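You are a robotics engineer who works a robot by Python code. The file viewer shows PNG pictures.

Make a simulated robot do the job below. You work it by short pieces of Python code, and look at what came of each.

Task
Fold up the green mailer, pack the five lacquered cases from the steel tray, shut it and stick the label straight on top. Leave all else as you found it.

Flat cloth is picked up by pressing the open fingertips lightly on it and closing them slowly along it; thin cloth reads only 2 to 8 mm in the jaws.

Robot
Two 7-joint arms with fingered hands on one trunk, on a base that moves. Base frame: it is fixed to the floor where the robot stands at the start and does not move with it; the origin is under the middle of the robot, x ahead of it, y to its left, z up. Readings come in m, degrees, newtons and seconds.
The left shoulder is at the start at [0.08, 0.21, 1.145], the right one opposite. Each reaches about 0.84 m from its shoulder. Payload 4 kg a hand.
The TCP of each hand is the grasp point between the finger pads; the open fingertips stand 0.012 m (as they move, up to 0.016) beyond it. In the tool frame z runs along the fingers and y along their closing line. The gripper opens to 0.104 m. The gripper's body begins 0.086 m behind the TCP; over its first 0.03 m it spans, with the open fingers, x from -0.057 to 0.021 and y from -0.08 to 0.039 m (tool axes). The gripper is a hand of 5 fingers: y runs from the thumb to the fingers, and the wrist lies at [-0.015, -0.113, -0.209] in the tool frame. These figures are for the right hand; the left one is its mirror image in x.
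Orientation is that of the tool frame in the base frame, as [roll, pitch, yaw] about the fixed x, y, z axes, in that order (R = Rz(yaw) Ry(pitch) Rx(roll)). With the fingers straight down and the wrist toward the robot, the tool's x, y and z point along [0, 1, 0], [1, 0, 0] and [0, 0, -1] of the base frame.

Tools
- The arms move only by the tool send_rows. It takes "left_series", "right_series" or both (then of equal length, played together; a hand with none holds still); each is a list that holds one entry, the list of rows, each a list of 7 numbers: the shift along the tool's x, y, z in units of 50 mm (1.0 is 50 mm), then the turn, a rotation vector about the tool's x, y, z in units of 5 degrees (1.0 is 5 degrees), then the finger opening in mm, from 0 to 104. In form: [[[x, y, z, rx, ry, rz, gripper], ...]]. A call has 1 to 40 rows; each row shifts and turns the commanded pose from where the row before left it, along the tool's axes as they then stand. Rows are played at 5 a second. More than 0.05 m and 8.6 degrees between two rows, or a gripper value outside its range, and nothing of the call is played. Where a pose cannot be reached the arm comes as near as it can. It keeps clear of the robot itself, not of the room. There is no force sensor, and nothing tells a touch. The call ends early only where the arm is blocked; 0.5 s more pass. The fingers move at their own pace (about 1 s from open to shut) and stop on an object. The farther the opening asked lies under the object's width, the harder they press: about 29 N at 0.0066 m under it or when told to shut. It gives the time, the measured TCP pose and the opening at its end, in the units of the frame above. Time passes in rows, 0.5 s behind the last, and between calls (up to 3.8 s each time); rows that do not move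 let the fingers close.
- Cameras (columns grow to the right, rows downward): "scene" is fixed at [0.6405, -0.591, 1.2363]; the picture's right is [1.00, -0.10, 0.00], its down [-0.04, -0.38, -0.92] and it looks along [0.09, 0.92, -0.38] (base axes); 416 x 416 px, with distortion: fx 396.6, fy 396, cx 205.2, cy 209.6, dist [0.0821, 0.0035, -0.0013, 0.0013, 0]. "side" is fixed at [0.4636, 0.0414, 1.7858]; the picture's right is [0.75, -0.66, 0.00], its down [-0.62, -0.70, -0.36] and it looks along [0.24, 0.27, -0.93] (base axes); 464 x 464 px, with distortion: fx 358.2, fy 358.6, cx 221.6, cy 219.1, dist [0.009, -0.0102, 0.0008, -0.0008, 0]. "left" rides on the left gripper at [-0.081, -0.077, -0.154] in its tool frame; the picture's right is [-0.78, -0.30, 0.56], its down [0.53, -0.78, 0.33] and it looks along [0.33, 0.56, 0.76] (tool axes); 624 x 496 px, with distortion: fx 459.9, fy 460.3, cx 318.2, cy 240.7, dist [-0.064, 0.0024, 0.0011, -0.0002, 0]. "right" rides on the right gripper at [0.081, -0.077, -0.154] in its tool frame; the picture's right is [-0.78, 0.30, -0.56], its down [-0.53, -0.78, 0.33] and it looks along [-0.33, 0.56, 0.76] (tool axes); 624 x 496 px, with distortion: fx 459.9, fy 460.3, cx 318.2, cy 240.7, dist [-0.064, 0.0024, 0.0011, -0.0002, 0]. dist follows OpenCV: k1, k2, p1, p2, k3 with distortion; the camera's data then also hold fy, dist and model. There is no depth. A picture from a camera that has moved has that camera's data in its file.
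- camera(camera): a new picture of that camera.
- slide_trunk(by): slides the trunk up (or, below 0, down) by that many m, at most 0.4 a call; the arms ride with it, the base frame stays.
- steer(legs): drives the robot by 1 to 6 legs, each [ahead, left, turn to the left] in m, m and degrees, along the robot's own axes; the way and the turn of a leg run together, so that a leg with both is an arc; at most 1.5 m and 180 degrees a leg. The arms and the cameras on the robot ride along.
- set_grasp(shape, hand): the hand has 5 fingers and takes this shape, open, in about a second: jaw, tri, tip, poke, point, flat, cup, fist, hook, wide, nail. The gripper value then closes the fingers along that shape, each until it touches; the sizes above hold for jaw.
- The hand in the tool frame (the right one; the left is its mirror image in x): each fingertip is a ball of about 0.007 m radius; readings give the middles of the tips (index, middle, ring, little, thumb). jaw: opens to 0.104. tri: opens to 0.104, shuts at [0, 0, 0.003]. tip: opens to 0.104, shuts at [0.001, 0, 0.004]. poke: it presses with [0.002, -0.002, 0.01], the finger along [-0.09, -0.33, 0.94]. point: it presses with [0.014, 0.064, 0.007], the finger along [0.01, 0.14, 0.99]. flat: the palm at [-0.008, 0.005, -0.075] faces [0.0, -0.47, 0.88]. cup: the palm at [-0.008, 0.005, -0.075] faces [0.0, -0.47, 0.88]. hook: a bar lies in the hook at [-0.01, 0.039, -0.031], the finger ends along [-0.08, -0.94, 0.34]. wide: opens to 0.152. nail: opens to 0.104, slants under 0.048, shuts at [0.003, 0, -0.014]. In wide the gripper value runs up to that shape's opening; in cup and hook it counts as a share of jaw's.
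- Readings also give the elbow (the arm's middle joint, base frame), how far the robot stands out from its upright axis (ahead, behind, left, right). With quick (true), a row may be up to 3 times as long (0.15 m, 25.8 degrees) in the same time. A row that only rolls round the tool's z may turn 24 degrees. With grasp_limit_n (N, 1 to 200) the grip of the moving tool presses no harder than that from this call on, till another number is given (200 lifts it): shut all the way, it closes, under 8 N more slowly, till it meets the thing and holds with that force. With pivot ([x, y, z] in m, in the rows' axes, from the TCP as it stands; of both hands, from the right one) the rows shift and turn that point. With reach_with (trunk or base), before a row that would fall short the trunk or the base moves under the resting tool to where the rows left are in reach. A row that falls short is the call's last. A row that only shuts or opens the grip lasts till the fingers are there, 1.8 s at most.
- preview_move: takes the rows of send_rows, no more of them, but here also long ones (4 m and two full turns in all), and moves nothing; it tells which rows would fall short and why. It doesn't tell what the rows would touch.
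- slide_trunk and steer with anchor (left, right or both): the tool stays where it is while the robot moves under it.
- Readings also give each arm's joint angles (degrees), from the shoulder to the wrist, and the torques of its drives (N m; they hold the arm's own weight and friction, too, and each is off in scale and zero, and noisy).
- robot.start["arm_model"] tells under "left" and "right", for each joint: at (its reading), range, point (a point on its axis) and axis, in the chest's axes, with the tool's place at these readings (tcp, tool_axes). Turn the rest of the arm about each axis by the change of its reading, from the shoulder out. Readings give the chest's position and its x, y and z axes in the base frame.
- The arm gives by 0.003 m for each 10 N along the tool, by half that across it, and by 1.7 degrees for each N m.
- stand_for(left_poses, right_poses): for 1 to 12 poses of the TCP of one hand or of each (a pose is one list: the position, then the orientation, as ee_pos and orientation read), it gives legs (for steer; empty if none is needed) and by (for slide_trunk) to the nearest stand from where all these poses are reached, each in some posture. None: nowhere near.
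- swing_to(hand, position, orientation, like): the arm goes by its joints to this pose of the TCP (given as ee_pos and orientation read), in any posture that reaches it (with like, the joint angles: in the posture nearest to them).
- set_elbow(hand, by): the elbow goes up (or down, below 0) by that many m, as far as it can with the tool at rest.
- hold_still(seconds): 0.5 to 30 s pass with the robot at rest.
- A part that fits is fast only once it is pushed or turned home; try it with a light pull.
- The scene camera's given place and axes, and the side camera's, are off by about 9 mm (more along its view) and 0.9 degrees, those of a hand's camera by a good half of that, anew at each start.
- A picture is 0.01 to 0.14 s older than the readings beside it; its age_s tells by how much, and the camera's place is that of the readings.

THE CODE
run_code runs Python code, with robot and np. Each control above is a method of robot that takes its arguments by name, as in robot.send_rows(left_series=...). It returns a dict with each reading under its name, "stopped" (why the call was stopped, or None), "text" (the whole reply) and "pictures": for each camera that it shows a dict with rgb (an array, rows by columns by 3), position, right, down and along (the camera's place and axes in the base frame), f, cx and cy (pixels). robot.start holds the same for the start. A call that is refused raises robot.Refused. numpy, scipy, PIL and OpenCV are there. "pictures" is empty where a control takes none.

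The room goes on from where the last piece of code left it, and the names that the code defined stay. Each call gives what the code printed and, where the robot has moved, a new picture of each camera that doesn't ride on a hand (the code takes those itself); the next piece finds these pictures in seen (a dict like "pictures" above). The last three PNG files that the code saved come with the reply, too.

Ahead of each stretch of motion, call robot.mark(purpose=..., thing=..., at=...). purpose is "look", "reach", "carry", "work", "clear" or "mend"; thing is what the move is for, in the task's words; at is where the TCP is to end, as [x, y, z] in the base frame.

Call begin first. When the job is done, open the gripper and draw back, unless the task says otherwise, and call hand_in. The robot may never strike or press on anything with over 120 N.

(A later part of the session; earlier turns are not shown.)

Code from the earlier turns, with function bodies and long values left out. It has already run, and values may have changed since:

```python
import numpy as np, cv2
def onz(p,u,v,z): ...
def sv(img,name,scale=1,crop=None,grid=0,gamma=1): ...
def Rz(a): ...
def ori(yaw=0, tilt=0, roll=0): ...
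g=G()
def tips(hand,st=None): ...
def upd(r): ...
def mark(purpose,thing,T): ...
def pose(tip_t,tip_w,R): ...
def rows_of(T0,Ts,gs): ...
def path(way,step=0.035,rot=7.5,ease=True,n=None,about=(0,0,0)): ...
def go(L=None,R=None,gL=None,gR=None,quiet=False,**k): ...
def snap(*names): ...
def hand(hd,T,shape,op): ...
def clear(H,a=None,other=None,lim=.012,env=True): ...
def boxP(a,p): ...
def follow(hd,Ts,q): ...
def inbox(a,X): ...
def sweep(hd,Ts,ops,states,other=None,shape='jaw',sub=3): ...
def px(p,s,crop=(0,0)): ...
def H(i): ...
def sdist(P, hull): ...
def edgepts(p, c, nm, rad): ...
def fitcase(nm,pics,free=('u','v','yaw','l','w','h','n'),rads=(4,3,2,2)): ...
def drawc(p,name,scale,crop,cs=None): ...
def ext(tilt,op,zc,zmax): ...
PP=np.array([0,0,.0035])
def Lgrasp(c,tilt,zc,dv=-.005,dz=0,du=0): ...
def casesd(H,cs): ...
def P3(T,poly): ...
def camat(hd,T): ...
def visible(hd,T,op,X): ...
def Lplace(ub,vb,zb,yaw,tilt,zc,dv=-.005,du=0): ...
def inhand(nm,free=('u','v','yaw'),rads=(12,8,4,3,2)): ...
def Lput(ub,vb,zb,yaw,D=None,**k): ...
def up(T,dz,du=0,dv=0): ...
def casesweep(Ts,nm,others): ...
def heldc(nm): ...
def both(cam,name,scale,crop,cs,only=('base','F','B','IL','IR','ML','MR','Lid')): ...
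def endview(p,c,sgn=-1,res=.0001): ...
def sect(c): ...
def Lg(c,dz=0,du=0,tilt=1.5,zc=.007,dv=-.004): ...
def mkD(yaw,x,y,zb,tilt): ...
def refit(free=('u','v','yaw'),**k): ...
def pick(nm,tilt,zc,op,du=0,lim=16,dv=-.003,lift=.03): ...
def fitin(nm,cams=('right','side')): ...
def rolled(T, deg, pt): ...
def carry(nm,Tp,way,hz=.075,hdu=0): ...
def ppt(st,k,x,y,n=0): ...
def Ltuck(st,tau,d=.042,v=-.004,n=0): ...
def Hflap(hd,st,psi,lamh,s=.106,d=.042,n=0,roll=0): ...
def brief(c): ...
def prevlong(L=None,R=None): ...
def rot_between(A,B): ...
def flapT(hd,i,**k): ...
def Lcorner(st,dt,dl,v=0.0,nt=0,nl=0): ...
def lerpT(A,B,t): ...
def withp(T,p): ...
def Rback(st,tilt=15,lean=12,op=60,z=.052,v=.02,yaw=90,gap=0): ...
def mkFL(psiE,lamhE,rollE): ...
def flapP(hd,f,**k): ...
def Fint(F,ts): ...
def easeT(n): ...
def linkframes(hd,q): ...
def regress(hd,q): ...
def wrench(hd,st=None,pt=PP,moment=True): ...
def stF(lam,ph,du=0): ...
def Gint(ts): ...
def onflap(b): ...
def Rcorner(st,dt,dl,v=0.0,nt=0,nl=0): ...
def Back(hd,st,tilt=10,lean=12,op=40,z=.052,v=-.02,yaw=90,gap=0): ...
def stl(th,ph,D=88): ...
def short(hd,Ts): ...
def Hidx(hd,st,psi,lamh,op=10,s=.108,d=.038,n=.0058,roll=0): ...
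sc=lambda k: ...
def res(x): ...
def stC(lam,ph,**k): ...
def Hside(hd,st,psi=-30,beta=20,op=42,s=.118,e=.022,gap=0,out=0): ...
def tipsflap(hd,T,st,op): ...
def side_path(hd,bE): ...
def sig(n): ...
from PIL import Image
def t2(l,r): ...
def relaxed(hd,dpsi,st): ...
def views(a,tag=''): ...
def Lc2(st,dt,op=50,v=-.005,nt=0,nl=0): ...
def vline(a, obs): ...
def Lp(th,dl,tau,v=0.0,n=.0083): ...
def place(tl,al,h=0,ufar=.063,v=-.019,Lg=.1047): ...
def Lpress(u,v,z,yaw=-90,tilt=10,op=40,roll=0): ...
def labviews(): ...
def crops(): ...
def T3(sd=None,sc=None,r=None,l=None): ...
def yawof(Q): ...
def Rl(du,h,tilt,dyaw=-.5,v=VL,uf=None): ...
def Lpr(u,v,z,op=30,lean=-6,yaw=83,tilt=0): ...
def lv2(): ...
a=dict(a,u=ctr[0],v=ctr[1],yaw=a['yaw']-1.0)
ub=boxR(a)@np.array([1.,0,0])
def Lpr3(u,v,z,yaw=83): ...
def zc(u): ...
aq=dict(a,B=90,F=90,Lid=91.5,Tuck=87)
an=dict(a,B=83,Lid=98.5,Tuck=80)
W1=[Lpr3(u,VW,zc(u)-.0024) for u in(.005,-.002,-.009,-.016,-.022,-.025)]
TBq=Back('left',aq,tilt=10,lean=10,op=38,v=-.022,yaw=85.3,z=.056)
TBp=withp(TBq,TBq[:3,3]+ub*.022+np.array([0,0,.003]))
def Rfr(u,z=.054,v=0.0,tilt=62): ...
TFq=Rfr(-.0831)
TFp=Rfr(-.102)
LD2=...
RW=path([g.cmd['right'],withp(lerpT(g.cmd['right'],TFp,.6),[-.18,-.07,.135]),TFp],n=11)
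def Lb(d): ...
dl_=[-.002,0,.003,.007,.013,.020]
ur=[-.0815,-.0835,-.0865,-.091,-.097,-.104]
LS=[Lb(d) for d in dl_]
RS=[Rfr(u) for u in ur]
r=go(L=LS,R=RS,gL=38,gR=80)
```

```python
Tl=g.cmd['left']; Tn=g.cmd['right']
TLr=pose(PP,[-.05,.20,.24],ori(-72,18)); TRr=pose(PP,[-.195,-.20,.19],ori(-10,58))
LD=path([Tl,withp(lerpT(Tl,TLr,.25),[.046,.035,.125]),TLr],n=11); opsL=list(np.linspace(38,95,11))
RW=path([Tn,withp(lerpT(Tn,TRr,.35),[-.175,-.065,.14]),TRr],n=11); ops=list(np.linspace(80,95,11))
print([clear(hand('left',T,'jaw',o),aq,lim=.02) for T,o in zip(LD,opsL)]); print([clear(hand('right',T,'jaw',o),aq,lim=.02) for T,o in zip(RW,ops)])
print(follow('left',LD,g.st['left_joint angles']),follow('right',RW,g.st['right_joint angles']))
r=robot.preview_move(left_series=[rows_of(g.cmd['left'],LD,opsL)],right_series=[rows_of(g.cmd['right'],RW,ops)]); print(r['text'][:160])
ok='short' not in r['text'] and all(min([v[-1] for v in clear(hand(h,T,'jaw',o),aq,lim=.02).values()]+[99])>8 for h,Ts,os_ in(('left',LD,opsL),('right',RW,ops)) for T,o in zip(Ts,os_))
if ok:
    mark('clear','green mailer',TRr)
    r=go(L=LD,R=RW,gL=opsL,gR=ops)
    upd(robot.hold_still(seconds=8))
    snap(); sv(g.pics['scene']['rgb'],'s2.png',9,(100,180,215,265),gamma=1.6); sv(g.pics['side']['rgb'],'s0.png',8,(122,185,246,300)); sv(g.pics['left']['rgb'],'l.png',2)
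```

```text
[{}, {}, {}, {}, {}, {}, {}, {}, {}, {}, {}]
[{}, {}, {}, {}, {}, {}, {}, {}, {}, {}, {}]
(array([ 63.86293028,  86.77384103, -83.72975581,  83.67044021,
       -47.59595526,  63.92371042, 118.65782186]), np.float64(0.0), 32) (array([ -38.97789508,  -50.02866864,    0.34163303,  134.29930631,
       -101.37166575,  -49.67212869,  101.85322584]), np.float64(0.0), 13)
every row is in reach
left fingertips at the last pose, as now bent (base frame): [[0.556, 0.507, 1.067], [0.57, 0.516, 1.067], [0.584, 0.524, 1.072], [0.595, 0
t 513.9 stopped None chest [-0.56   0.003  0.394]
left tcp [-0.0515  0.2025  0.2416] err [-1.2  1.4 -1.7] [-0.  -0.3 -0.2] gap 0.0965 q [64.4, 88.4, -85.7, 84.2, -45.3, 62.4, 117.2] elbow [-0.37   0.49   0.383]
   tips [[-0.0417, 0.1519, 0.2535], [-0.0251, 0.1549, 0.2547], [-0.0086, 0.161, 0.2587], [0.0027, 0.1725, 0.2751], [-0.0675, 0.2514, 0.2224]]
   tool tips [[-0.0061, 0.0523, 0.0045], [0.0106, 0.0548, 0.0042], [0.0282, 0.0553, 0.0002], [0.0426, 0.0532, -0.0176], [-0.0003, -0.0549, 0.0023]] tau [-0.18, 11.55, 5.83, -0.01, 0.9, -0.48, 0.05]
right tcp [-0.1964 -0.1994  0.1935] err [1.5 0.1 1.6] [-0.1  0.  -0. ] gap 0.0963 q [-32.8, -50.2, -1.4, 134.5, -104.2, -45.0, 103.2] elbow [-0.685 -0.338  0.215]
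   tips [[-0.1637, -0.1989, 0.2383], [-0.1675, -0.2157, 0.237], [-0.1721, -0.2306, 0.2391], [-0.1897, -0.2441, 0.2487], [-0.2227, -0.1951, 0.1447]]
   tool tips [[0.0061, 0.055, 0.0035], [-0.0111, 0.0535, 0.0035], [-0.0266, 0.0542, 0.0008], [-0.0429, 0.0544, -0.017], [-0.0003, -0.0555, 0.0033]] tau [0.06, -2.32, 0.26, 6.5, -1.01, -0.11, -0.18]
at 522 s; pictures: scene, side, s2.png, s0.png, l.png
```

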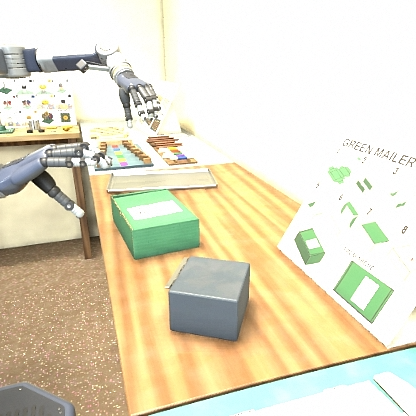

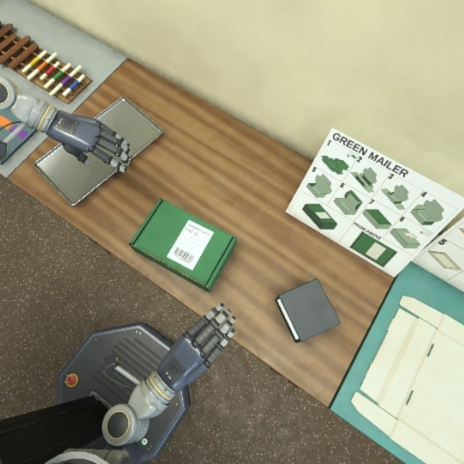

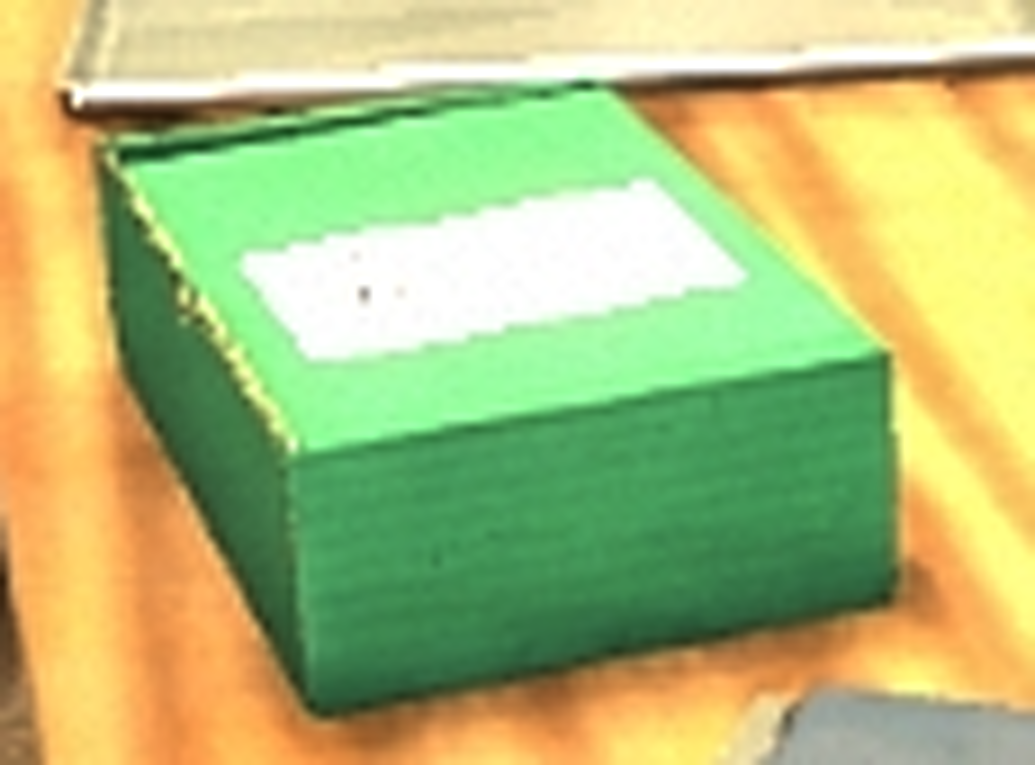

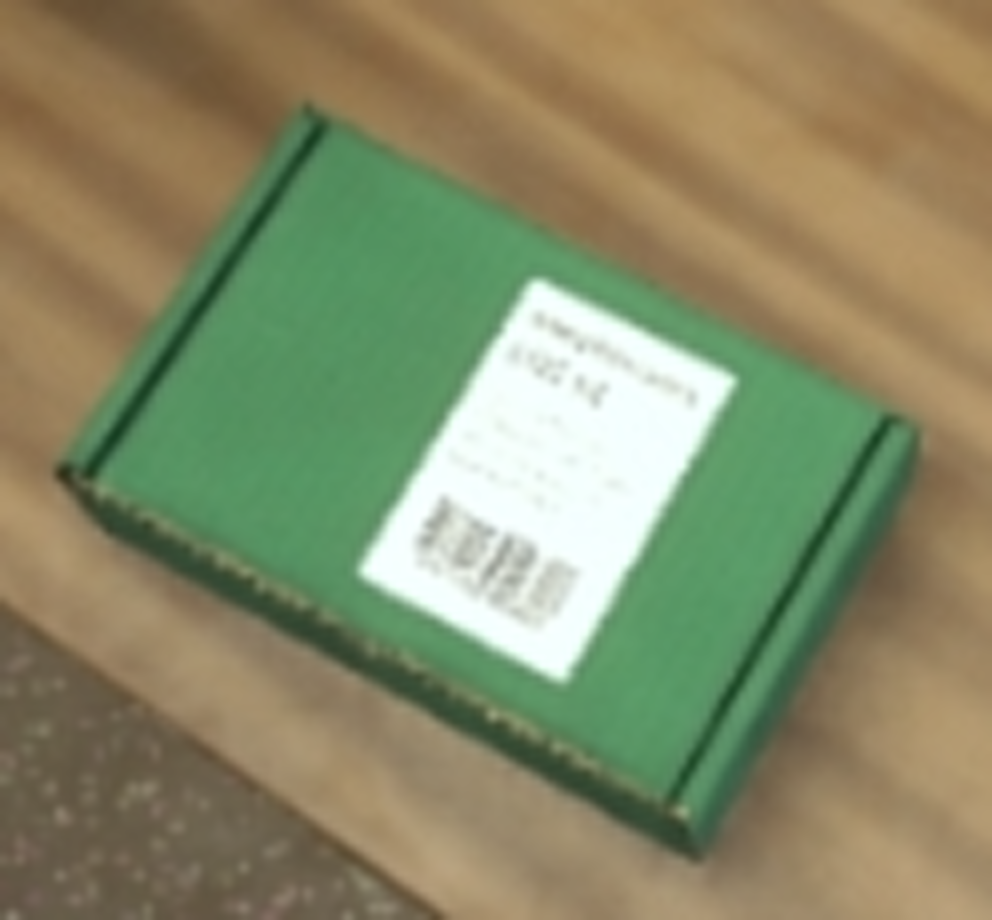

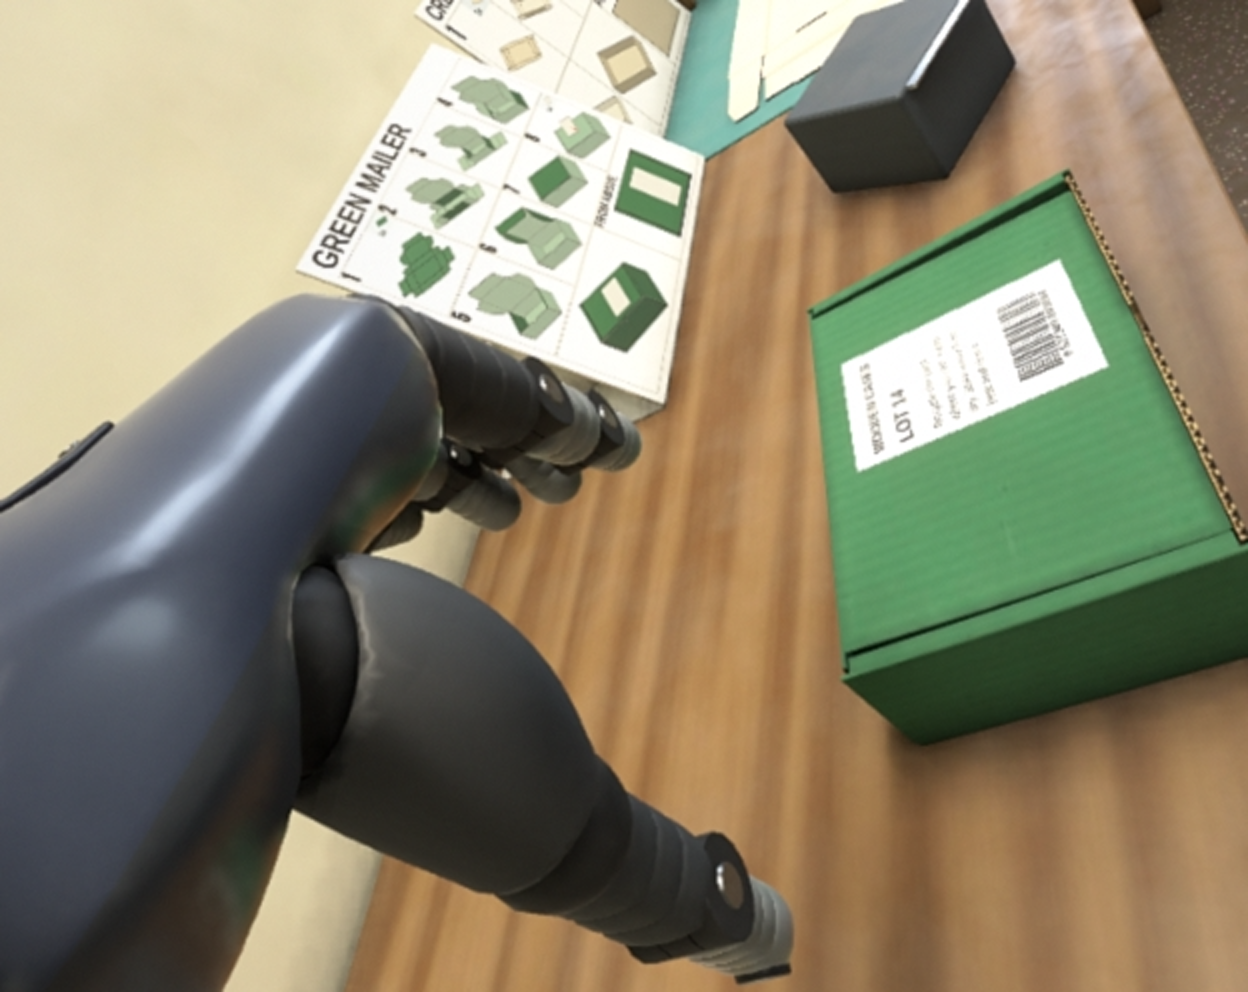

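```python
SD=g.pics['side']; cr=(122,185)
Lq=np.array([onz(SD,*px(q,8,cr),z) for q,z in[((534,275),.0702),((740,379),.0702),((565,686),.067),((357,572),.067)]])
Bq=np.array([onz(SD,*px(q,8,cr),.069) for q in[(322,122),(890,418),(680,808),(90,473)]])
print('label yaw',np.round(yawof(Lq),1),'box yaw',np.round(yawof(Bq),1),'centre offset',(Rz(-5).T.T@(Lq.mean(0)-Bq.mean(0))).round(4))
s0=robot.start['pictures']
W=Image.new('RGB',(1392,696+624))
for i,(im) in enumerate([s0['side']['rgb'],SD['rgb']]): W.paste(Image.fromarray(im.astype(np.uint8)).resize((696,696),Image.BICUBIC),(696*i,0))
for i,(im) in enumerate([s0['scene']['rgb'],g.pics['scene']['rgb']]): W.paste(Image.fromarray(im.astype(np.uint8)).resize((624,624),Image.BICUBIC),(696*i,696))
W.save('cmp.png')
```

```text
label yaw [5.9 6.2] box yaw [5.2 6.3] centre offset [ 0.0013 -0.0212 -0.0004]
at 522 s; pictures: cmp.png
```

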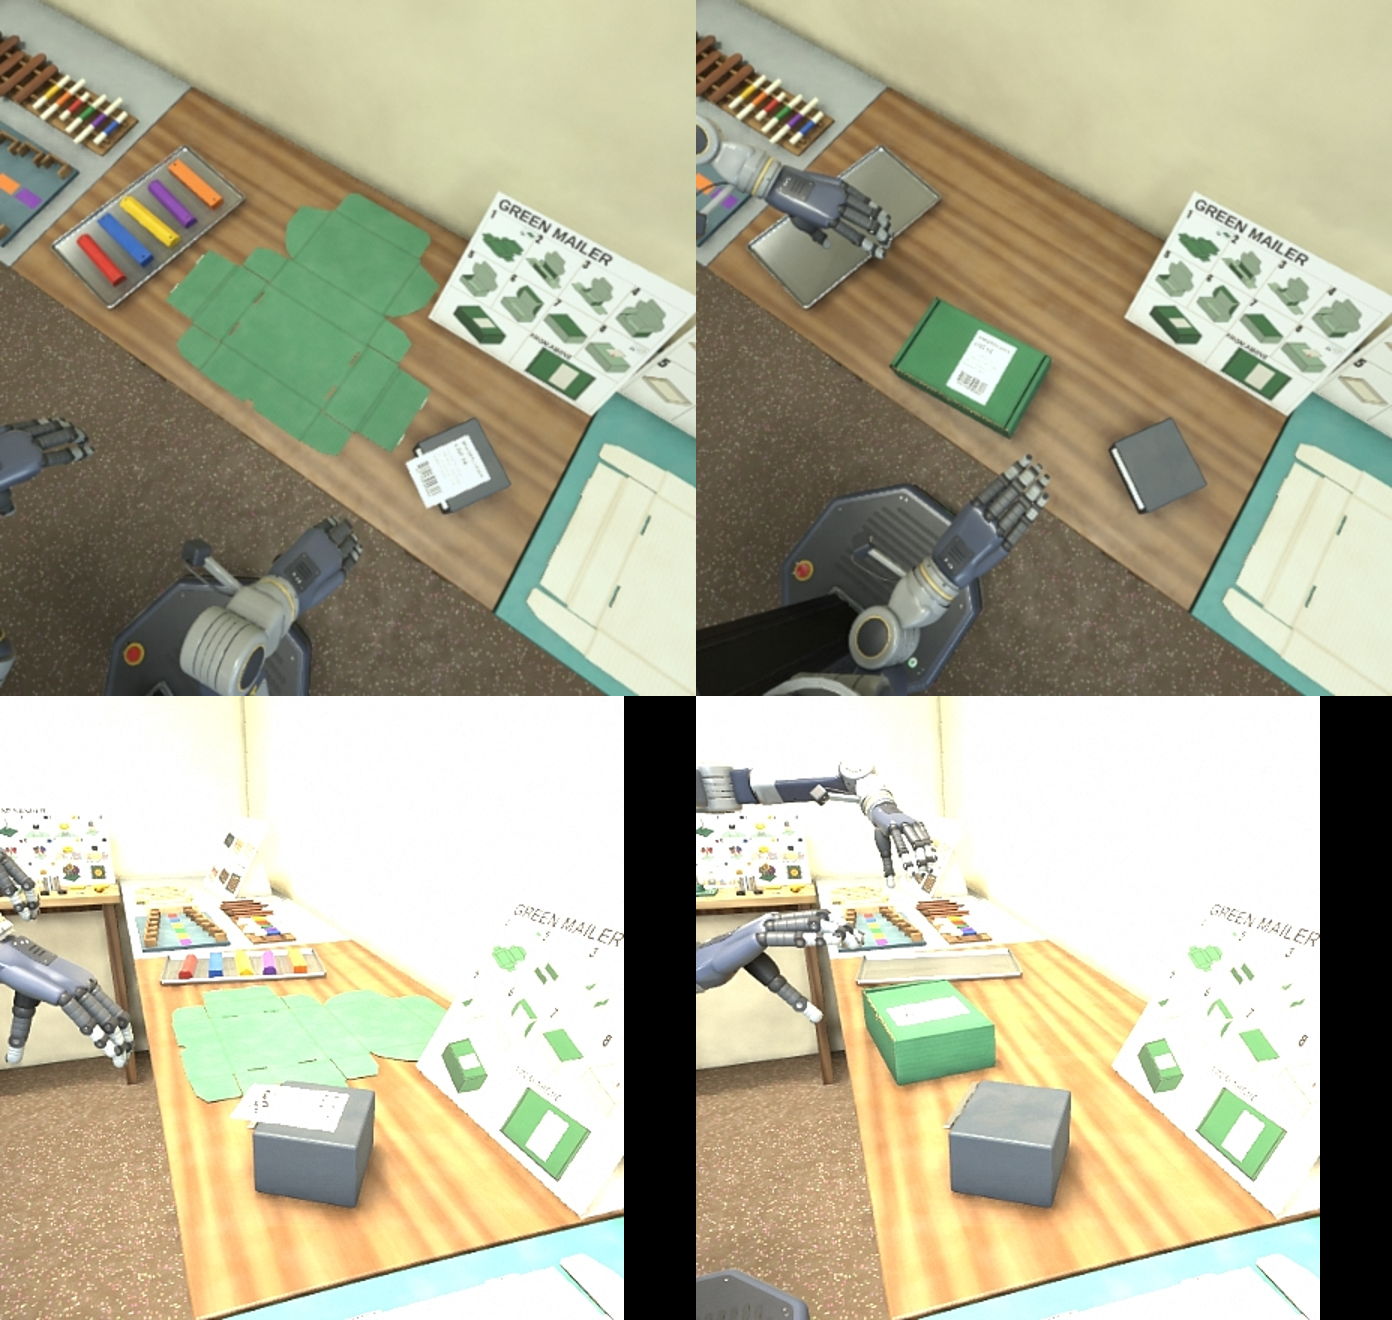

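Request:
hand_in()

```text
Handed in.
```

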